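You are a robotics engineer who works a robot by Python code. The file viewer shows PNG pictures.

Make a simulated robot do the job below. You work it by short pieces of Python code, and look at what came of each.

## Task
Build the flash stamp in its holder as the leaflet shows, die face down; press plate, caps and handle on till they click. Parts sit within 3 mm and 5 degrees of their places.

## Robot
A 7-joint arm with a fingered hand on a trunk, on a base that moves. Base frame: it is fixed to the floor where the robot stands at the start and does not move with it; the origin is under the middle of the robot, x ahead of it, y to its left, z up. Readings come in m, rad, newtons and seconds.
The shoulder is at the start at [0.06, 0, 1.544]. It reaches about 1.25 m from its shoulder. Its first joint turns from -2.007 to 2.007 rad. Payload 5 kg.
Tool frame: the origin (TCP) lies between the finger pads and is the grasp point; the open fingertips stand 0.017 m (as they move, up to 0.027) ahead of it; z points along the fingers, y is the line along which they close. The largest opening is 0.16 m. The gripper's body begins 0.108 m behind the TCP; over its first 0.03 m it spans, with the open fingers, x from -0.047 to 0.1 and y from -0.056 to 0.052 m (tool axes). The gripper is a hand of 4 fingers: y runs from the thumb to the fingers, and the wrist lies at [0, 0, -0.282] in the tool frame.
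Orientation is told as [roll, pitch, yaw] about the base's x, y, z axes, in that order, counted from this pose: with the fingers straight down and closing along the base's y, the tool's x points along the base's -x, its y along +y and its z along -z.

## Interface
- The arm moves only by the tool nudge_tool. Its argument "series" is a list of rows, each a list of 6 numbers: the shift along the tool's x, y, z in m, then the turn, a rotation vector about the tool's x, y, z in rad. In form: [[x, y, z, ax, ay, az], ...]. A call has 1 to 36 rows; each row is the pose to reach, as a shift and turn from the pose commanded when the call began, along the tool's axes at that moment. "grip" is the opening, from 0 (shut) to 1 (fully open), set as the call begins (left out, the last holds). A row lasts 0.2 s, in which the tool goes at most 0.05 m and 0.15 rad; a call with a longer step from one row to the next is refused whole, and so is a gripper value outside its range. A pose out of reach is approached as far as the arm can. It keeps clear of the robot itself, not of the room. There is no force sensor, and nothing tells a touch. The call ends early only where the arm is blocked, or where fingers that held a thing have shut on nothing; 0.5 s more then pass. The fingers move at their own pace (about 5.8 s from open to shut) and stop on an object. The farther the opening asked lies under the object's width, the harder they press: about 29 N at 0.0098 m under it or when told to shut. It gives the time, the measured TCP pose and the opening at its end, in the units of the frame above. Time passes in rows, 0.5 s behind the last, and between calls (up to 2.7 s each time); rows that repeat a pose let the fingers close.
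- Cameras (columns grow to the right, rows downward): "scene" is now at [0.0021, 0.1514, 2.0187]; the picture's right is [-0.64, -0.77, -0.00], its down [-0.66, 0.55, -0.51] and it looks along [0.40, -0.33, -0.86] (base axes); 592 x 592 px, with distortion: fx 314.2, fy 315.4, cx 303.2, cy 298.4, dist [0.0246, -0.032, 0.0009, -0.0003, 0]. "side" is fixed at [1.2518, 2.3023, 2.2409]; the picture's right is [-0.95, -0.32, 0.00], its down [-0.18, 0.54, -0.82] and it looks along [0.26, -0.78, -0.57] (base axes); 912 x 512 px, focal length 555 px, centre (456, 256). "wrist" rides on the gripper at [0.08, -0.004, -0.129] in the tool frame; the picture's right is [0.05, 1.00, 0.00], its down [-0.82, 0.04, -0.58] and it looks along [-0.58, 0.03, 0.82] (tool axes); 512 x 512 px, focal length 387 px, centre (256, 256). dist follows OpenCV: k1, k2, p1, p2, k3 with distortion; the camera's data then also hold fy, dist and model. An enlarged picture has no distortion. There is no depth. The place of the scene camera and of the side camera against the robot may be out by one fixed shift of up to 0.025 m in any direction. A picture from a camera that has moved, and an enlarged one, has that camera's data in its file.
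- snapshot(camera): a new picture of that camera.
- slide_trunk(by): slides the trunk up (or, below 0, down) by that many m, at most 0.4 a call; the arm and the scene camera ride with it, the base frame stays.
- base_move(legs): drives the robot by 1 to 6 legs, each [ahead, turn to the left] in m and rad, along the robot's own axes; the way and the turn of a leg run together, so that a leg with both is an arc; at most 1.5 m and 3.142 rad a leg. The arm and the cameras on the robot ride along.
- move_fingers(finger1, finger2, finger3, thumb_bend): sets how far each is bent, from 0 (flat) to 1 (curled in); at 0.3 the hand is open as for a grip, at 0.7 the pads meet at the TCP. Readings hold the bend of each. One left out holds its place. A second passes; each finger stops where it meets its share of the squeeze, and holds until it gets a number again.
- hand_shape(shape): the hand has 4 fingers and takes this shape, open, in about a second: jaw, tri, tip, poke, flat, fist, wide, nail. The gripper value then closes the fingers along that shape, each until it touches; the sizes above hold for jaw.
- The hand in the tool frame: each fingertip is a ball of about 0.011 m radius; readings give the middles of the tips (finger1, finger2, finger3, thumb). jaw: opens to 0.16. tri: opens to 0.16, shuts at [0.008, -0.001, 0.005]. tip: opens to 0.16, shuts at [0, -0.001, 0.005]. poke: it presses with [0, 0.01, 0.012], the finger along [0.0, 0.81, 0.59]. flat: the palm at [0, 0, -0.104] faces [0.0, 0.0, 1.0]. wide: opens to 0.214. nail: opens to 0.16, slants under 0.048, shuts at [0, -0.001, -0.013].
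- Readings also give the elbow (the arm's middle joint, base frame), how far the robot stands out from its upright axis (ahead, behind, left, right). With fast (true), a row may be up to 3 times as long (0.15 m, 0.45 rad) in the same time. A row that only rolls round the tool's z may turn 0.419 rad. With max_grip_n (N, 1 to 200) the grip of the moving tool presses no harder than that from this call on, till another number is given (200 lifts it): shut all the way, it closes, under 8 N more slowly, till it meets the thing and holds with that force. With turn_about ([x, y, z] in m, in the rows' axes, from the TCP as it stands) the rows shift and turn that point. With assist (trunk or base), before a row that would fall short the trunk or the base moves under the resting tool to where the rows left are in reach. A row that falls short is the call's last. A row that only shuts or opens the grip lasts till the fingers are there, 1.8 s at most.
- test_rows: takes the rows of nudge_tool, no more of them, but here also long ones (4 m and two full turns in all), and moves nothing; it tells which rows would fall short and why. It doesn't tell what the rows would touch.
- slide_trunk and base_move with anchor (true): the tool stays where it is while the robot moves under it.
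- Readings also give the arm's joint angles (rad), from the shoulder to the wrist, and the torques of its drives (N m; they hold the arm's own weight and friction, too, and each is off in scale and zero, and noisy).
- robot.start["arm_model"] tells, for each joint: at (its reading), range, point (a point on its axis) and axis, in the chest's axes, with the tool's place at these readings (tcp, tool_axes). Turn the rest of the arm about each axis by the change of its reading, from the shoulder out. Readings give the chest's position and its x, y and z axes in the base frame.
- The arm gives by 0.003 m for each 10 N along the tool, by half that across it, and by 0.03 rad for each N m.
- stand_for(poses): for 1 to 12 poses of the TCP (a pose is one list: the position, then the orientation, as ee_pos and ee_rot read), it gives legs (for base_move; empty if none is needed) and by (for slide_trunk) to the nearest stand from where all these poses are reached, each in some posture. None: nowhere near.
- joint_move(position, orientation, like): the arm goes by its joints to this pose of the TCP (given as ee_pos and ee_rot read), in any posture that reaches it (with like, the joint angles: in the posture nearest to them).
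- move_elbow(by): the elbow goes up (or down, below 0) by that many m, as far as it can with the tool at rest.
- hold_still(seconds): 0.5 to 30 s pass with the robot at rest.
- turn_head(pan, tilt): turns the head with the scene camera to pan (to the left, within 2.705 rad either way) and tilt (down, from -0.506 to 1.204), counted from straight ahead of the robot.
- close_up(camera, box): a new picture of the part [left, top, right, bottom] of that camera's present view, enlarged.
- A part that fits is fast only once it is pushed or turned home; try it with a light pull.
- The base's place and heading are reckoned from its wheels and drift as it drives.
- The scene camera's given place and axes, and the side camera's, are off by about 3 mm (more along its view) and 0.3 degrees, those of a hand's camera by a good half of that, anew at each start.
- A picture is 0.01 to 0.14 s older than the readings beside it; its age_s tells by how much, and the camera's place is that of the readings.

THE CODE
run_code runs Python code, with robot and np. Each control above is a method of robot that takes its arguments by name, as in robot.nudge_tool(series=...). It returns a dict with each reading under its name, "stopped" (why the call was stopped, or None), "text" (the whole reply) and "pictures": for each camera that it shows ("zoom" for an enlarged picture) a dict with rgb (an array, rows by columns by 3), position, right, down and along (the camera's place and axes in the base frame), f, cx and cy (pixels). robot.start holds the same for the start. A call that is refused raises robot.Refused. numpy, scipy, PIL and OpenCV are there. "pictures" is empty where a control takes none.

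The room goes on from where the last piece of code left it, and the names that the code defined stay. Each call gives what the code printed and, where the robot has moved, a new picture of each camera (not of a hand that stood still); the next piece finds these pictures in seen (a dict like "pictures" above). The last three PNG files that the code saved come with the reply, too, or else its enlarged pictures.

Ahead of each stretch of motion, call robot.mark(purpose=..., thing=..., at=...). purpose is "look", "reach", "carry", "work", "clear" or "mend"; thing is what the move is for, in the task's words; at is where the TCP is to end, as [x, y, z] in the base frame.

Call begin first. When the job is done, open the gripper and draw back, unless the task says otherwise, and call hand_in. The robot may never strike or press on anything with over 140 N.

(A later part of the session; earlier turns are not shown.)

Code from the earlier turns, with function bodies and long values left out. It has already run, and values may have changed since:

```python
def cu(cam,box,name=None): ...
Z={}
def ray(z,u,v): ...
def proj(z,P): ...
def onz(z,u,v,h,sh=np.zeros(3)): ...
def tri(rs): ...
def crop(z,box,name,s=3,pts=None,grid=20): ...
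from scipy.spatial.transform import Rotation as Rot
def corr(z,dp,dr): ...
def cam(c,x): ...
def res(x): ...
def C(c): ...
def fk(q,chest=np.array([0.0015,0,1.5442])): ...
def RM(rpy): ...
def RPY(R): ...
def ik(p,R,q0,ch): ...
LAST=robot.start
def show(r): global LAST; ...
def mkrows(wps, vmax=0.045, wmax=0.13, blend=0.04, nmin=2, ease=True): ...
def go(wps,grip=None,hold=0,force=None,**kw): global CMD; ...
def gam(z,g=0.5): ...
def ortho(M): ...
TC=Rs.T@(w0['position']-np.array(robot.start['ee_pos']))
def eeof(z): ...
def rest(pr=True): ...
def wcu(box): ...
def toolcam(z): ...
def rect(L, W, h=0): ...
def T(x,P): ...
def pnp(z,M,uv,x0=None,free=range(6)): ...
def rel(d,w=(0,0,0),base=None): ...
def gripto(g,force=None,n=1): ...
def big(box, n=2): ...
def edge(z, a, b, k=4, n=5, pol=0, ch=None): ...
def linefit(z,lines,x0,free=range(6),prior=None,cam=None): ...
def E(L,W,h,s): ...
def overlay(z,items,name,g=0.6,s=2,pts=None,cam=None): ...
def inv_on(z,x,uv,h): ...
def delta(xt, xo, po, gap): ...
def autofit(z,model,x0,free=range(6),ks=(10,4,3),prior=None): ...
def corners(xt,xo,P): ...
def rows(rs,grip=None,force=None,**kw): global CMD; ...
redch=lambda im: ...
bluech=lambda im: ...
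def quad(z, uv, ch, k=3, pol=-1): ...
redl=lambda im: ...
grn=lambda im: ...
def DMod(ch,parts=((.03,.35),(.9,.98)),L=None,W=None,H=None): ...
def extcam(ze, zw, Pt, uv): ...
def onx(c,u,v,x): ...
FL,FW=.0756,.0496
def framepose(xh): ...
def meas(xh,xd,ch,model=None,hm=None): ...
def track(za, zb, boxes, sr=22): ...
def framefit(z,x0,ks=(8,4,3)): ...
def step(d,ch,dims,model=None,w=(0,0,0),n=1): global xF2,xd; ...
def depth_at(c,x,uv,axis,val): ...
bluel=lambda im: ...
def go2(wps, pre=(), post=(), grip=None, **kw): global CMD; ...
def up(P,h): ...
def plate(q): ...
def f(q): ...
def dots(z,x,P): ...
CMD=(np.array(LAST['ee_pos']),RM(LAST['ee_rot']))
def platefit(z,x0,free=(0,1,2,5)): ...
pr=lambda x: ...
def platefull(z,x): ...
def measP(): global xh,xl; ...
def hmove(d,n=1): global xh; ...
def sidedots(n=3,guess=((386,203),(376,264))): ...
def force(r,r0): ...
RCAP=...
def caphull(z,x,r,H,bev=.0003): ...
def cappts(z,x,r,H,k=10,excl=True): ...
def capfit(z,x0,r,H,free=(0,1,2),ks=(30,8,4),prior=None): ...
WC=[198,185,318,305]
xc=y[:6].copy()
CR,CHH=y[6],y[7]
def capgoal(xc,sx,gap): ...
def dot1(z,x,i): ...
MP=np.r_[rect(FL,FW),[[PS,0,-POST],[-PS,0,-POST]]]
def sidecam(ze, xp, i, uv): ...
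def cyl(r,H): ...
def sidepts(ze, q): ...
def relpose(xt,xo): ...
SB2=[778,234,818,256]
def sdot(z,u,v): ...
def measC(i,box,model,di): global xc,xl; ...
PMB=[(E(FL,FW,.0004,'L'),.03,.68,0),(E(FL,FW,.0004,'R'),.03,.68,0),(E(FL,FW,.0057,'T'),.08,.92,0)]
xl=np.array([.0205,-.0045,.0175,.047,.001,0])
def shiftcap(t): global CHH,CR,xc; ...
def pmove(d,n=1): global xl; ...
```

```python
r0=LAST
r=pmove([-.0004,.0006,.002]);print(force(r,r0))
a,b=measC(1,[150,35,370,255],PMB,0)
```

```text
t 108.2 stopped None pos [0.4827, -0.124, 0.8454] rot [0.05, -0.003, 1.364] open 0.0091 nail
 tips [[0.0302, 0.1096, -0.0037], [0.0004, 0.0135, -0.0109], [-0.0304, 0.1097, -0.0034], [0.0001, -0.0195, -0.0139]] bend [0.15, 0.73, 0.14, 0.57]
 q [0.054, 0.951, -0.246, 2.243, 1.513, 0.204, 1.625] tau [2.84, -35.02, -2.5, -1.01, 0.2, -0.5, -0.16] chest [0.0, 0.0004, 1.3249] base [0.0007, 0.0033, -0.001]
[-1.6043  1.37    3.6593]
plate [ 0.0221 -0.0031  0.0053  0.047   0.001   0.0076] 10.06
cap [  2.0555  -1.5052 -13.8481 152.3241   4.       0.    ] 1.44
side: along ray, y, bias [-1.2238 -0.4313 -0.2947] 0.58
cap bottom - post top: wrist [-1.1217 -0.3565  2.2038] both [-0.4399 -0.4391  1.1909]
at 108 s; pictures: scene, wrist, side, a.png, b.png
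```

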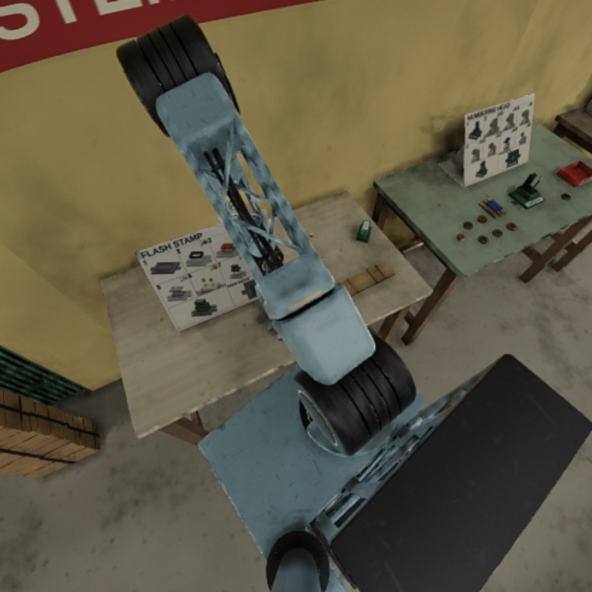

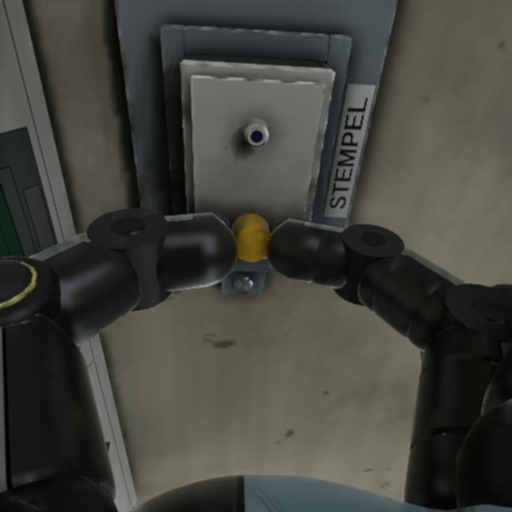

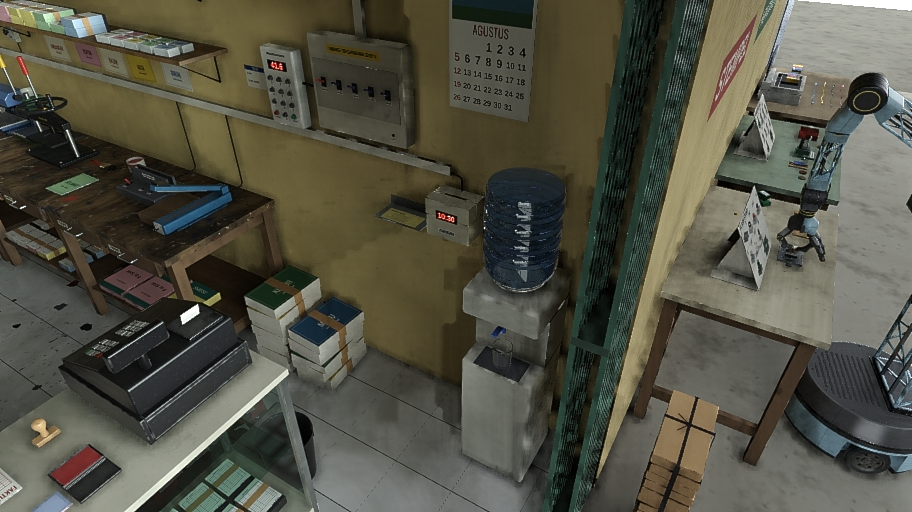

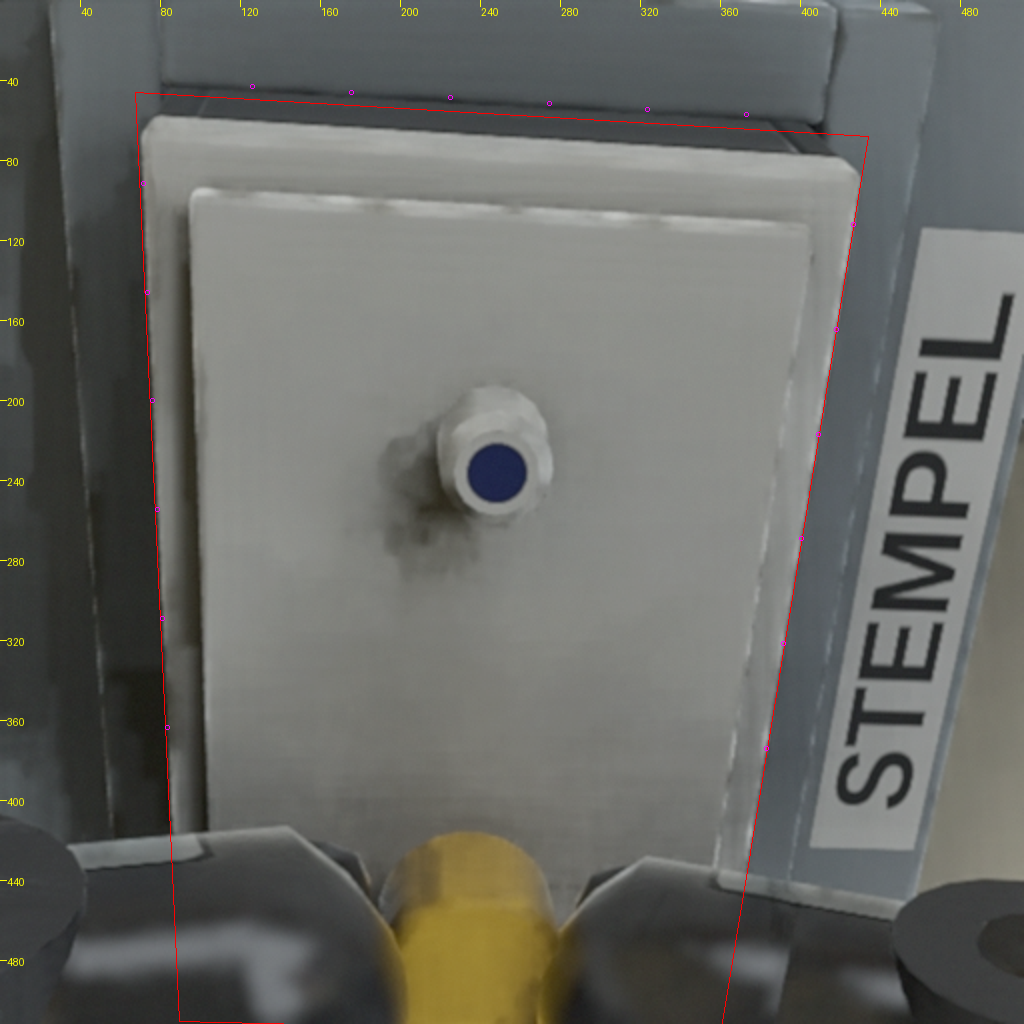

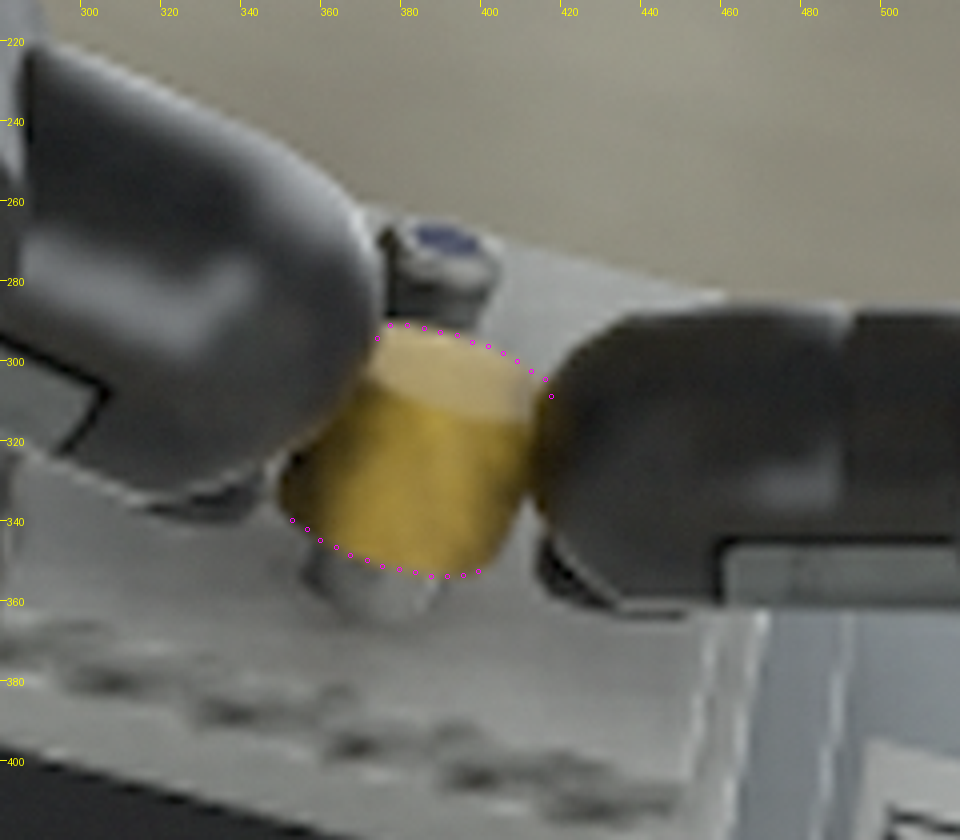

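```python
xl=np.array([.0206,-.0035,.0056,.047,.001,.005]);xc=np.array([.0022,-.0023,-.01385,.063,.004,0])
a,b=measC(1,[150,35,370,255],PMB,0)
zc=Z['c']
for fr in [(0,1),(0,1,4),(0,1,3,4)]:
    y,e,P=capfit(zc,np.array([.0022,-.0023,-.01385,.063,.004,0]),CR,CHH,free=fr,ks=(12,4));print(fr,y*1000,e)
overlay(zc,[],'c.png',g=.7,pts=P);rest()
```

```text
plate [ 0.0199 -0.0031  0.0056  0.047   0.001   0.0099] 0.33
cap [  2.0415  -1.633  -13.85   140.4659   4.       0.    ] 1.46
side: along ray, y, bias [ 0.1183 -0.2946 -0.3438] 0.72
cap bottom - post top: wrist [ 1.0773 -0.3492  1.9027] both [ 1.0114 -0.3412  2.0005]
(0, 1) [  1.9932  -2.3555 -13.85    63.       4.       0.       7.0719  11.5192] 1.5085313701131111
(0, 1, 4) [  2.6372  -2.2603 -13.85    63.     -81.2288   0.       7.0719  11.5192] 0.4899569693818672
(0, 1, 3, 4) [  2.6373  -2.204  -13.85    72.6394 -80.8646   0.       7.0719  11.5192] 0.5397398154818024
rest [ 0.4821 -0.127   0.8461] [ 0.05   -0.0036  1.3642] vs cmd [-0.0011 -0.0038  0.0004] [ 0.0035 -0.0008  0.0042]
at 108 s; pictures: a.png, b.png, c.png
```

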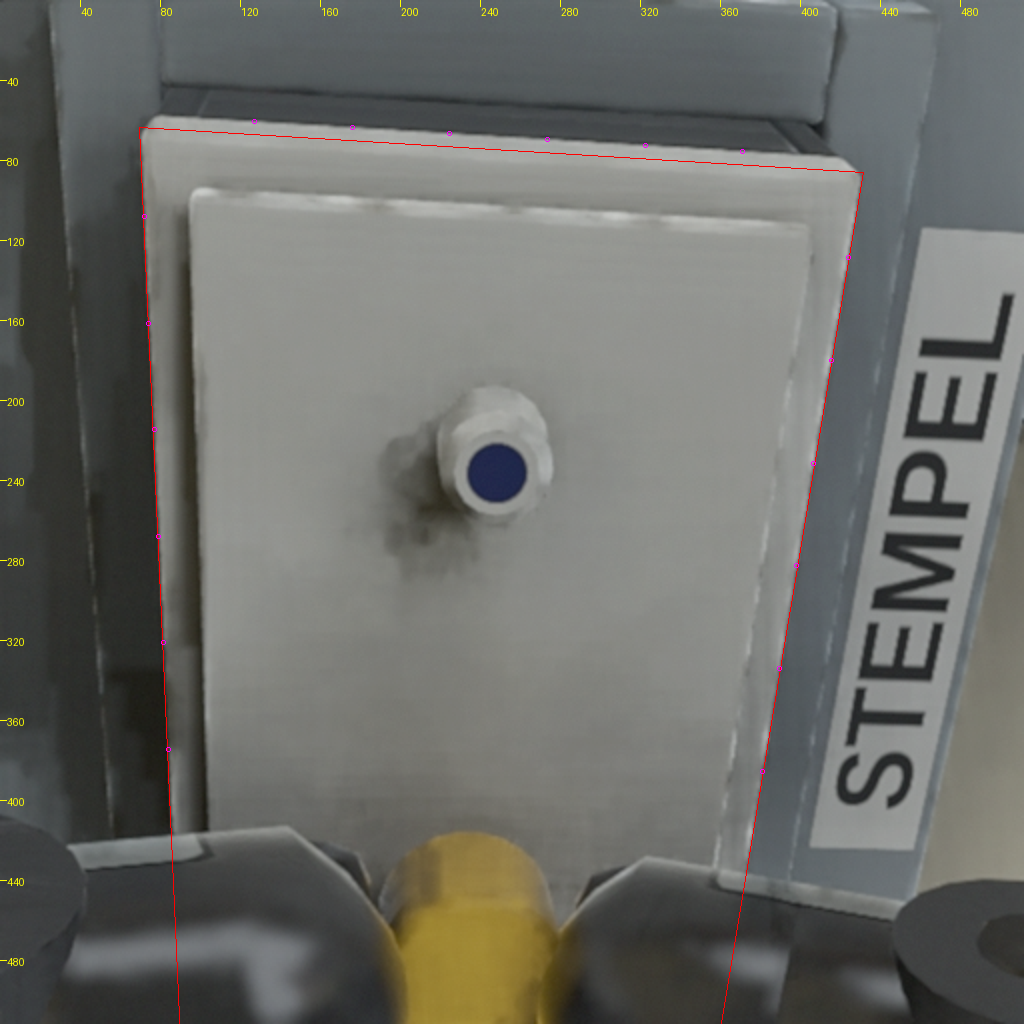

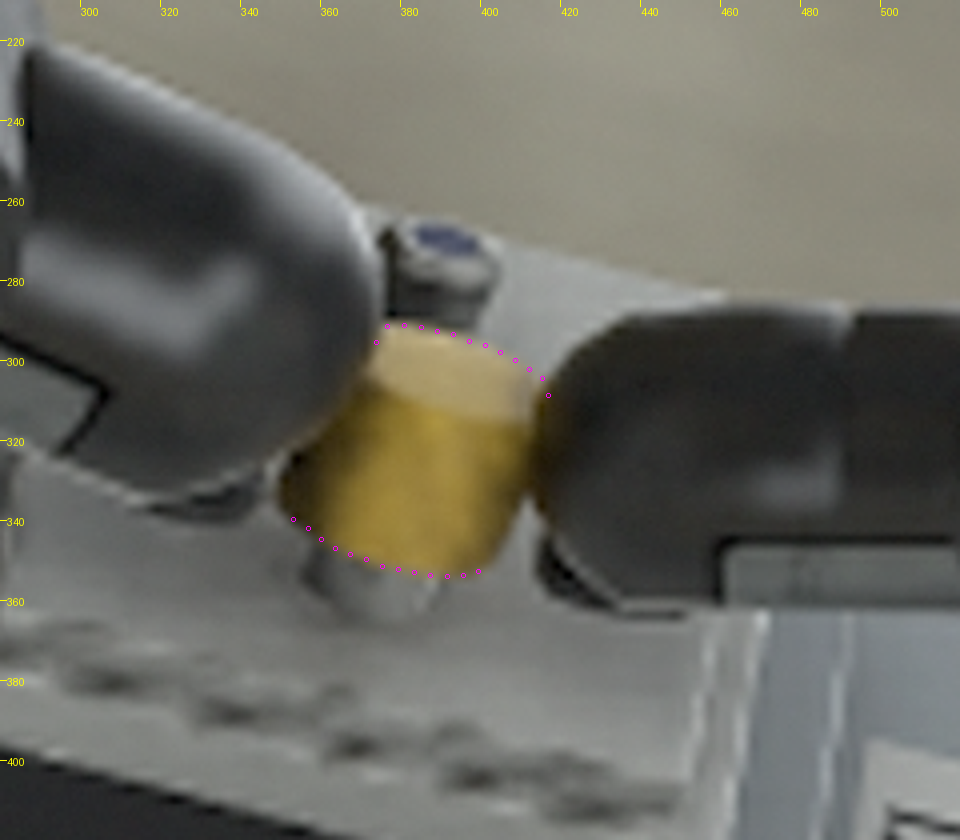

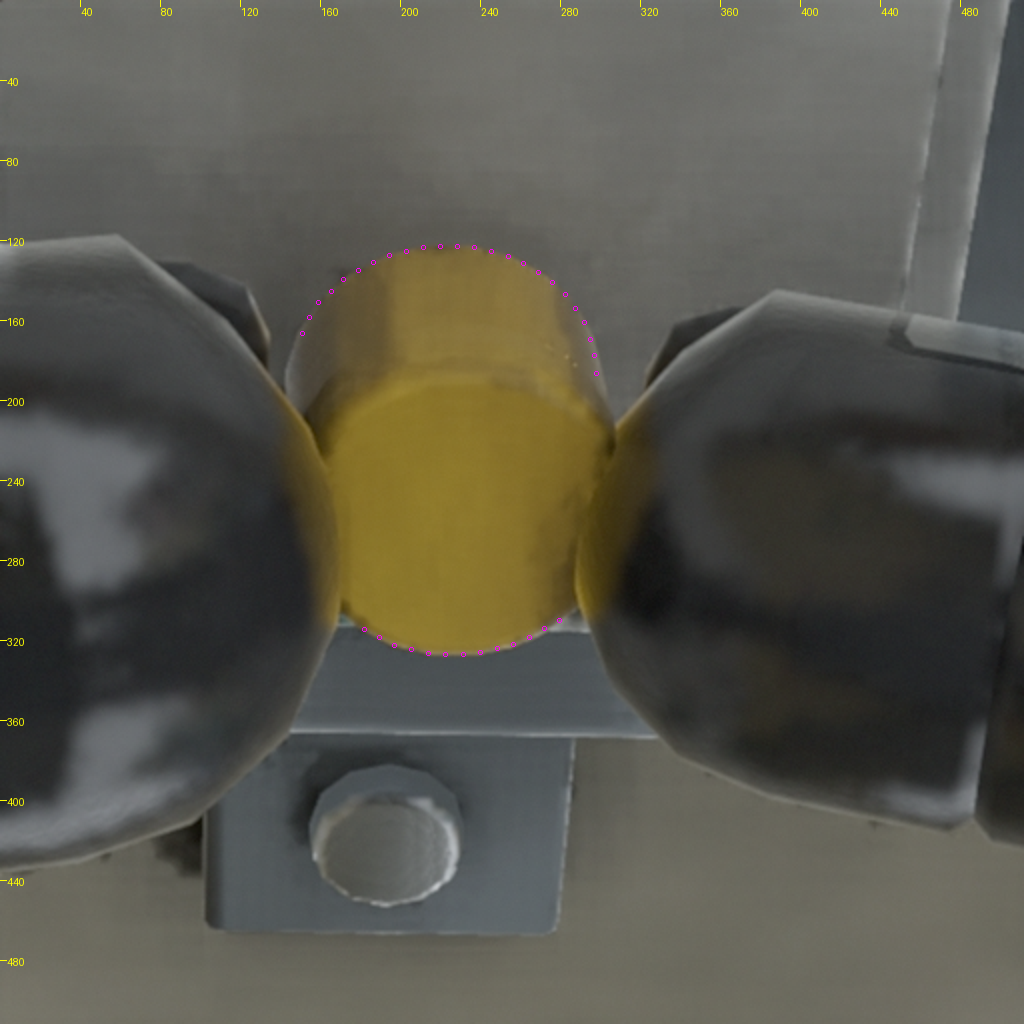

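```python
def measC2(i,box,model,di):
    global xl,xc
    z=Z['f']=wcu(box)
    if di is not None:
        D=dot1(z,xl,di);xl,_=pnp(z,MP[4+di:5+di],np.array([D]),xl,free=(0,1))
    for k in(6,4,3):
        D=dot1(z,xl,di) if di is not None else None
        prr=(lambda x:list(((proj(toolcam(z),T(x,MP[4+di]))[0]-D)*3))) if di is not None else None
        xl,e,pts=autofit(z,model,xl,free=[0,1,2,5],ks=(k,),prior=prr)
    print('plate',xl,round(e,2))
    zc=Z['c']=wcu(WC);y,e,P=capfit(zc,xc,CR,CHH,free=(0,1,3,4),ks=(12,4));xc=y[:6].copy();print('cap',xc*1000,round(e,2))
    ze=Z['sd']=cu('side',SB2)
    print('cap bottom - post top',(T(relpose(xl,xc),np.array([0,0,CHH]))-MP[4+i])*1000,'top',(T(relpose(xl,xc),np.zeros(3))-MP[4+i])*1000)
    overlay(z,[(T(xl,rect(FL,FW)),'red')],'a.png',g=.7,pts=pts);crop(gam(ze,.7),(280,210,520,420),'b.png',4);overlay(zc,[],'c.png',g=.7,pts=P)
xc=np.array([.00264,-.00226,-.01385,.063,-.08,0])
r=pmove([-.0012,.0001,.0025],2);print(force(r,r0))
measC2(1,[150,35,370,255],PMB,0)
```

```text
t 108.9 stopped None pos [0.484, -0.1224, 0.8426] rot [0.051, -0.004, 1.363] open 0.0091 nail
 tips [[0.0302, 0.1096, -0.0037], [0.0004, 0.0135, -0.0109], [-0.0304, 0.1097, -0.0034], [0.0001, -0.0195, -0.0139]] bend [0.15, 0.73, 0.14, 0.57]
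 q [0.056, 0.956, -0.239, 2.241, 1.529, 0.199, 1.614] tau [3.02, -34.26, -2.38, -1.5, 0.09, -0.58, -0.25] chest [-0.0001, 0.0006, 1.3249] base [0.0007, 0.0033, -0.001]
[-0.976   1.0153  1.1516]
plate [ 0.0218 -0.0031  0.003   0.047   0.001   0.0087] 0.33
cap [  2.6     -2.0774 -13.85    90.1579  19.2579   0.    ] 0.73
cap bottom - post top [-0.0772 -0.0831  4.6007] top [-0.2805  0.4157 -6.9059]
at 109 s; pictures: scene, wrist, side, a.png, b.png, c.png
```

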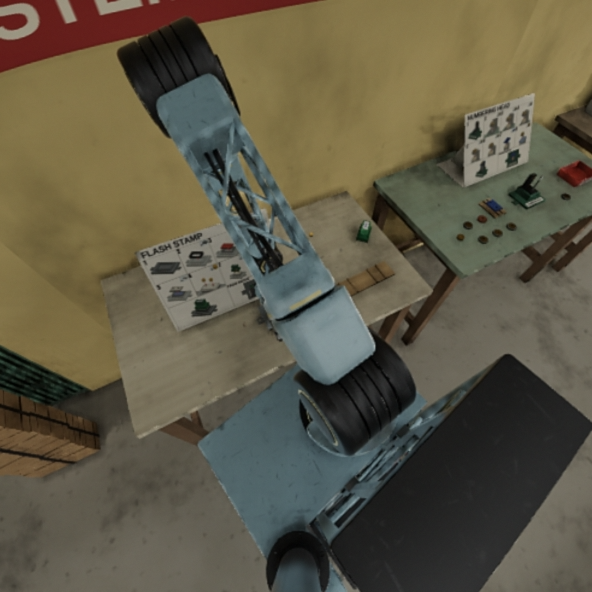

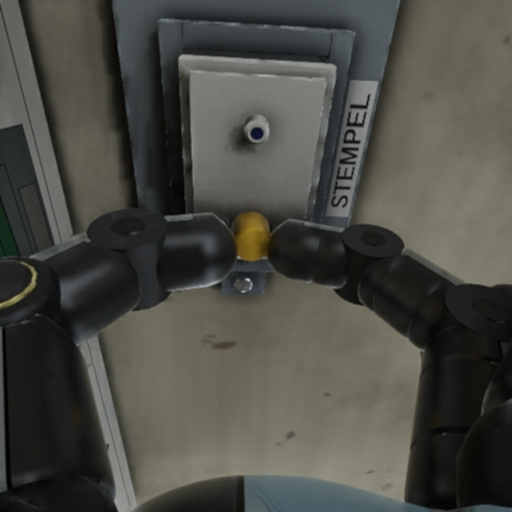

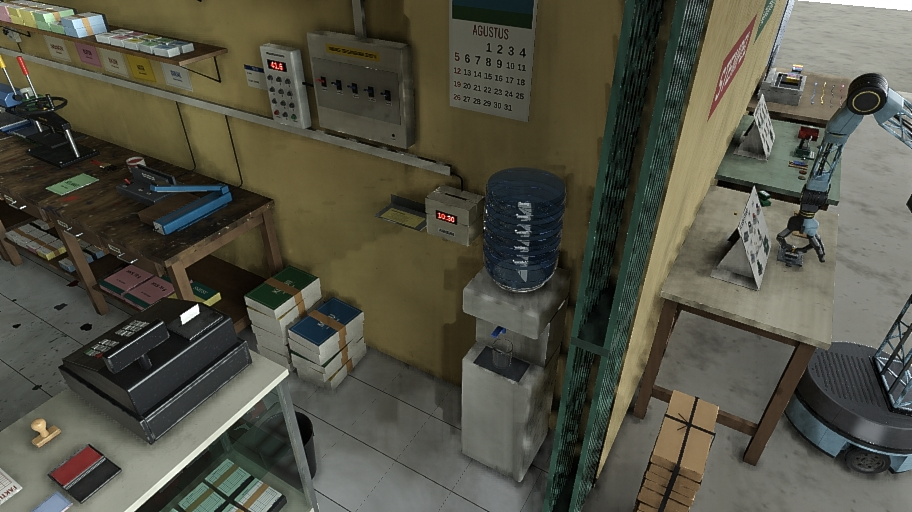

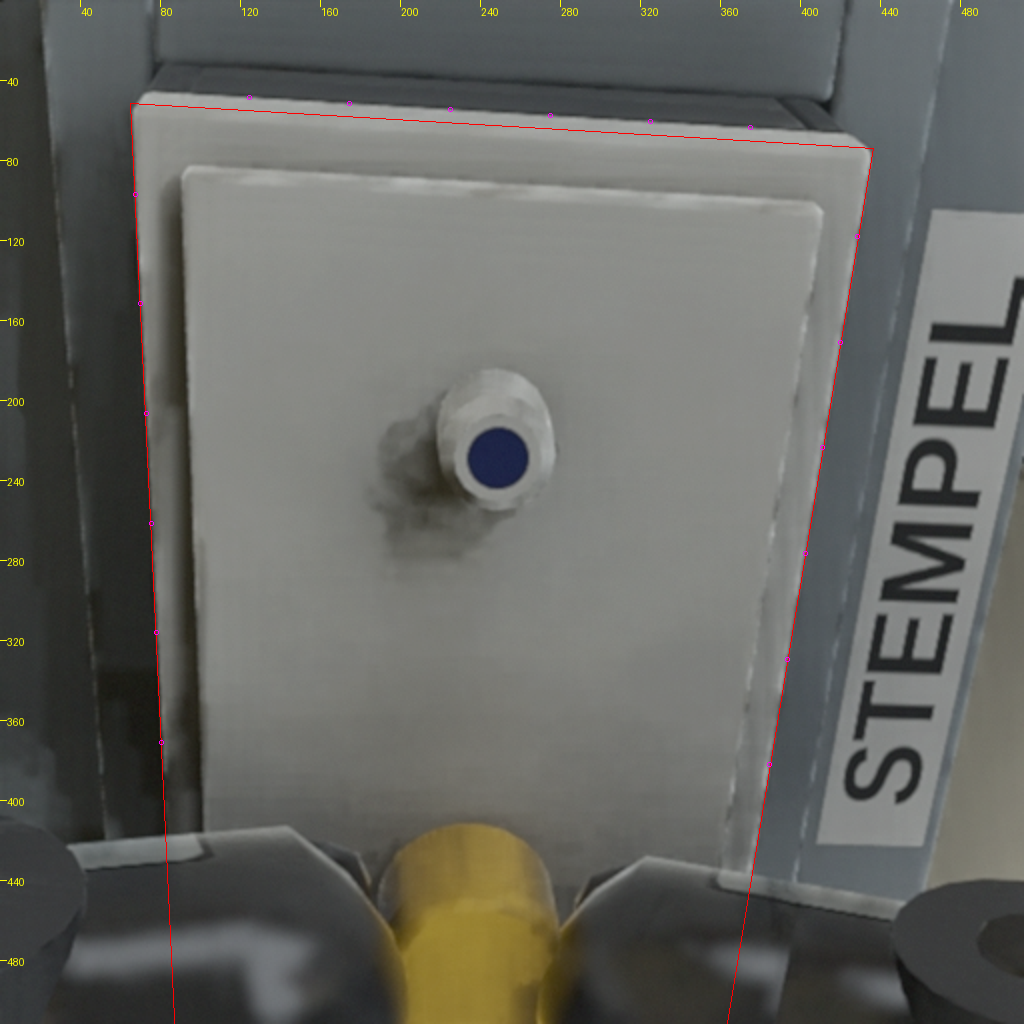

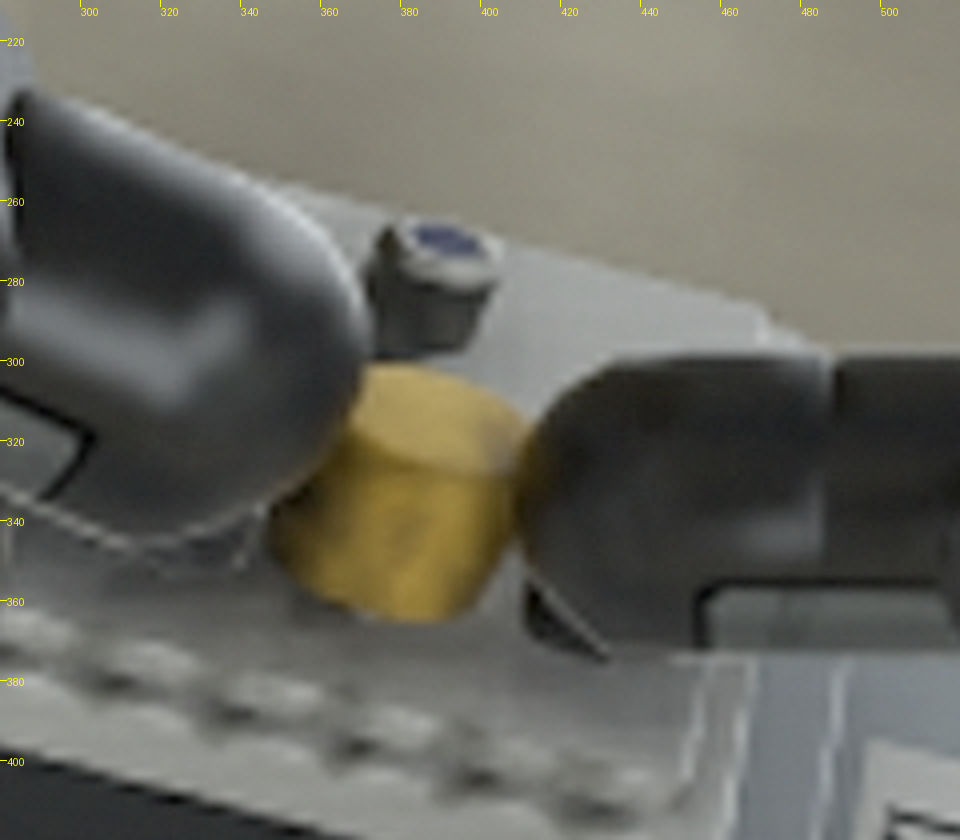

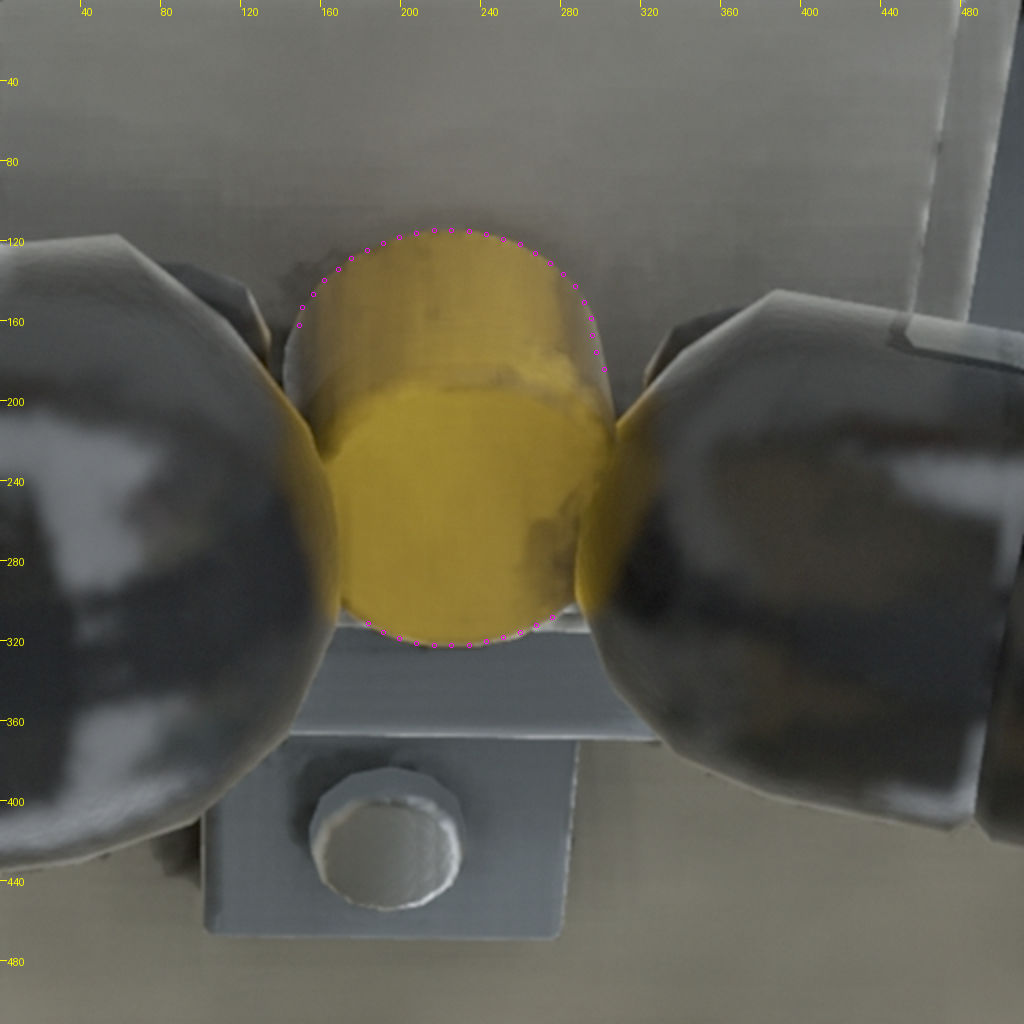

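```python
r=pmove([0,0,.0024],2);print(force(r,r0))
measC2(1,[150,35,370,255],PMB,0);C_seat1=CMD;print(CMD[0])
```

```text
t 109.6 stopped None pos [0.4833, -0.1224, 0.8423] rot [0.05, -0.004, 1.365] open 0.0091 nail
 tips [[0.0302, 0.1096, -0.0037], [0.0002, 0.0139, -0.0121], [-0.0304, 0.1097, -0.0034], [0.0001, -0.0195, -0.0139]] bend [0.15, 0.73, 0.14, 0.57]
 q [0.058, 0.958, -0.234, 2.241, 1.541, 0.194, 1.604] tau [1.89, -34.2, -2.13, -1.99, 0.1, -0.34, -0.05] chest [-0.0002, 0.0007, 1.3249] base [0.0007, 0.0033, -0.001]
[-0.1282  1.8582  0.3119]
plate [ 0.0222 -0.0031  0.0015  0.047   0.001   0.0049] 0.28
cap [  2.3448  -2.029  -13.85   103.2747  74.9744   0.    ] 1.43
cap bottom - post top [-0.1116 -0.2426  5.9723] top [-0.957   0.4098 -5.4973]
[ 0.4834 -0.122   0.8408]
at 110 s; pictures: scene, wrist, side, a.png, b.png, c.png
```

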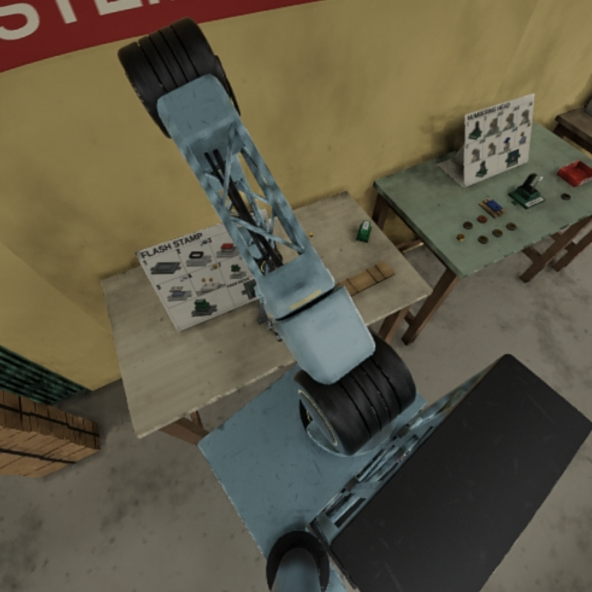

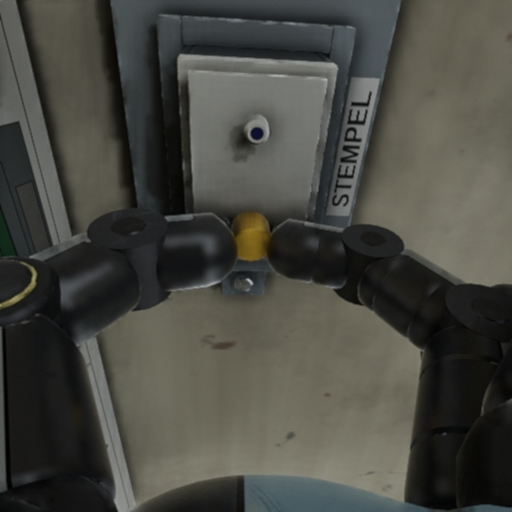

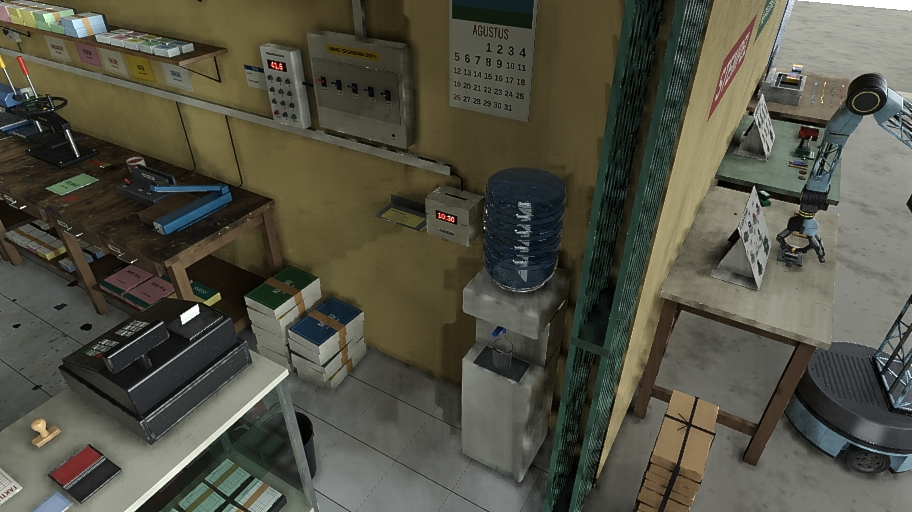

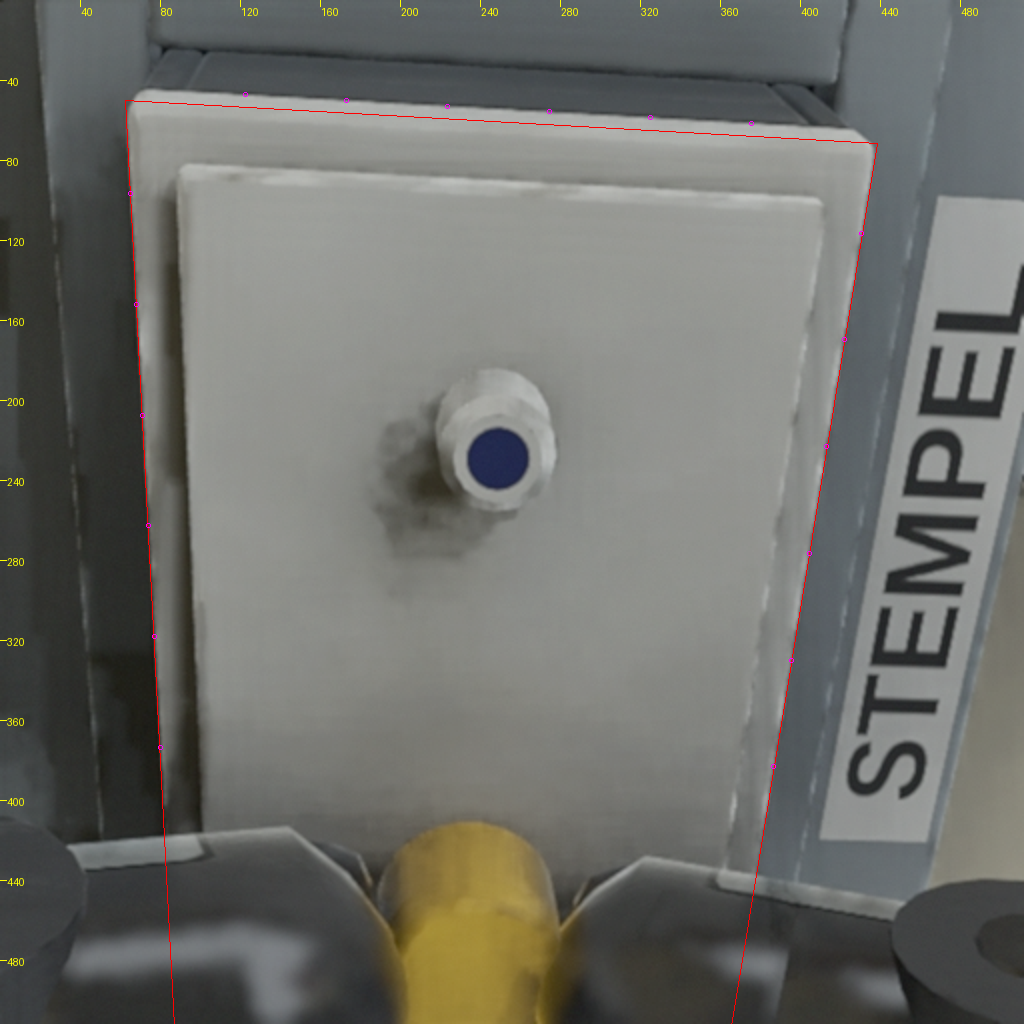

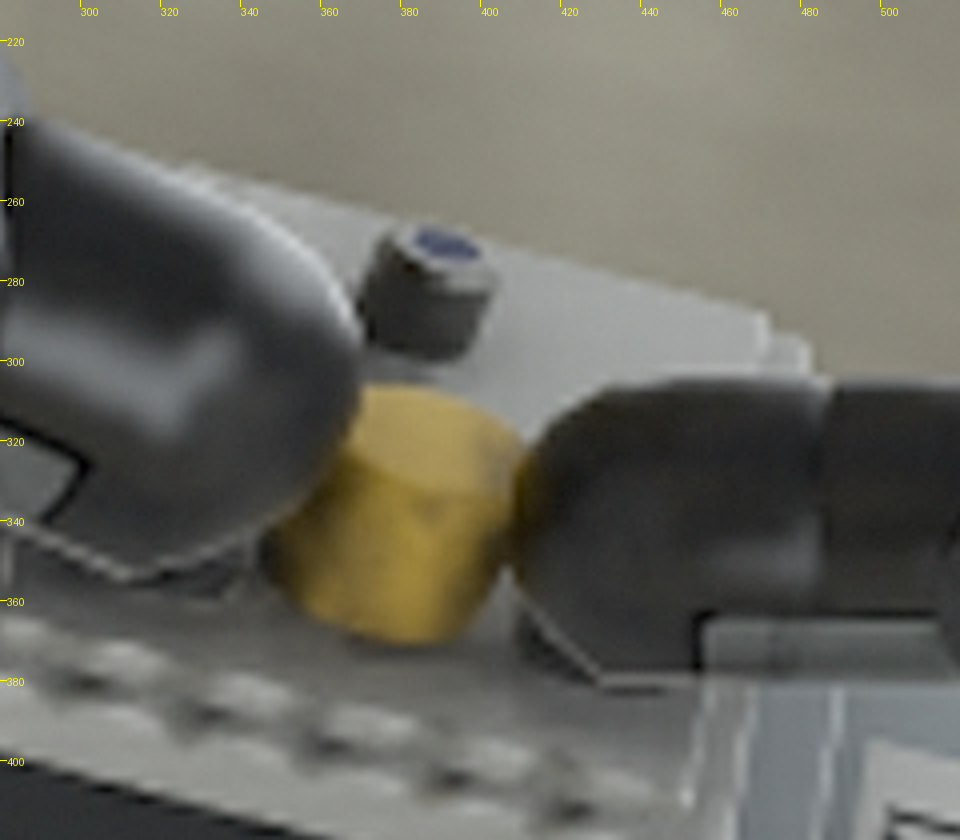

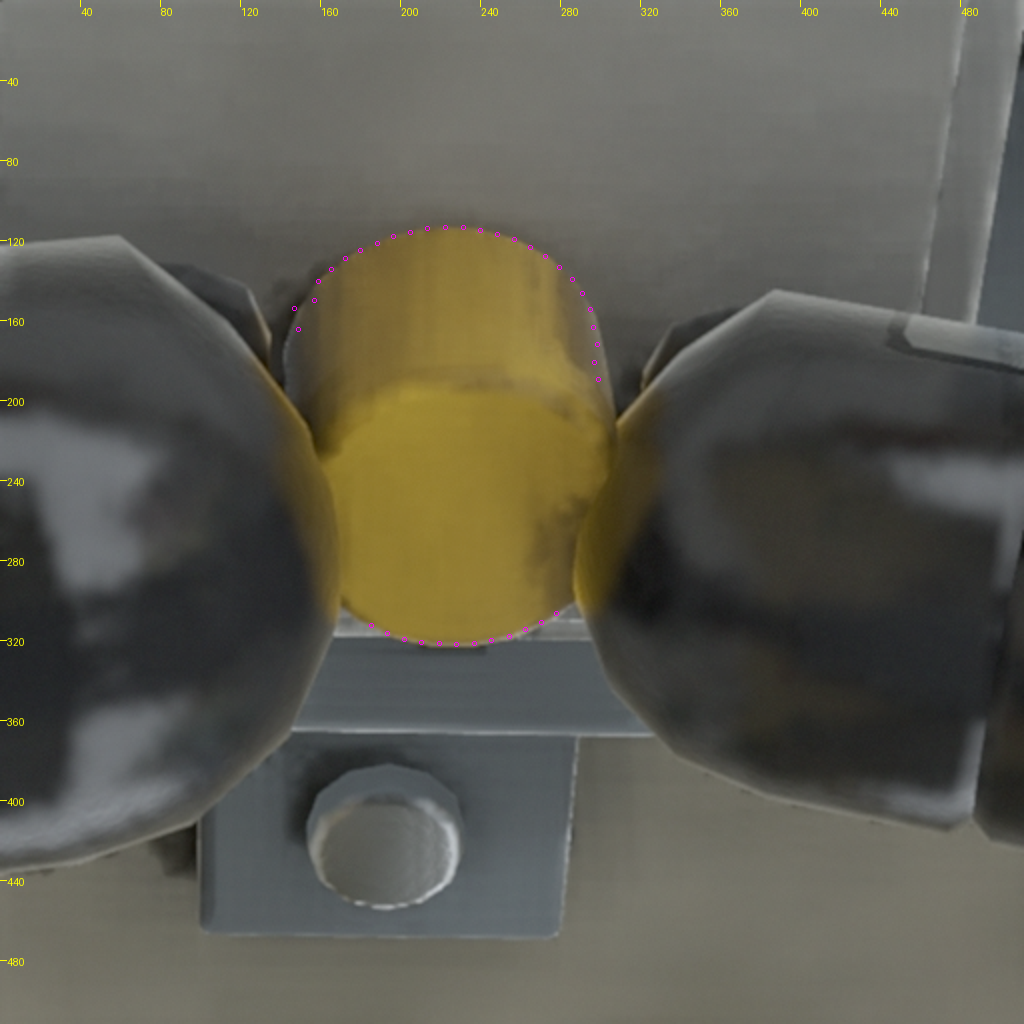

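```python
robot.mark(purpose='clear',thing='cap',at=list(CMD[0]+[0,0,.016]))
gripto(0.125)
C_over1=(CMD[0]+[0,-.001,.016],RCAP)
go([C_over1],nmin=2)
xl[2]+=.016;xl[0]-=.001;xc=np.array([.002,-.0028,.0022,.05,0,0])
z=Z['f']=wcu([150,60,370,280])
for k in (25,8,4):
    xl,e,pts=autofit(z,PMB,xl,free=[0,1,2,5],ks=(k,))
print(xl,e)
ze=Z['sd']=cu('side',SB2);Z['sd_pre1']=ze
overlay(z,[(T(xl,rect(FL,FW)),'red')],'a.png',g=.7,pts=pts);crop(gam(ze,.7),(280,210,520,420),'b.png',4)
zc=Z['c']=wcu(WC);overlay(zc,[],'c.png',g=.7)
```

```text
t 111.1 stopped None pos [0.4833, -0.1223, 0.8421] rot [0.05, -0.004, 1.365] open 0.0196 nail
 tips [[0.0299, 0.123, -0.0128], [0.0, 0.0201, -0.0111], [-0.0303, 0.1229, -0.0133], [-0.0004, -0.0237, -0.0148]] bend [0.03, 0.7, 0.03, 0.55]
 q [0.058, 0.958, -0.234, 2.241, 1.543, 0.195, 1.602] tau [1.62, -33.76, -1.72, -0.74, 0.12, -0.25, -0.1] chest [-0.0001, 0.0006, 1.3249] base [0.0007, 0.0033, -0.001]
t 111.9 stopped None pos [0.483, -0.1238, 0.8574] rot [0.05, -0.004, 1.365] open 0.0196 nail
 tips [[0.0301, 0.1253, -0.0153], [0.0, 0.0201, -0.0111], [-0.0293, 0.1237, -0.0154], [-0.0004, -0.0237, -0.0148]] bend [0.01, 0.7, 0.02, 0.55]
 q [0.033, 0.929, -0.265, 2.255, 1.457, 0.216, 1.688] tau [1.17, -33.18, -2.64, -2.52, 0.02, -0.32, 0.0] chest [-0.0001, 0.0007, 1.3249] base [0.0007, 0.0033, -0.001]
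 rows 2 err [-0.0004 -0.0008  0.0006] [ 0.0039 -0.0008  0.005 ]
[ 0.0155 -0.0052  0.0081  0.047   0.001   0.0036] 0.9200099051271329
at 112 s; pictures: scene, wrist, side, a.png, b.png, c.png
```

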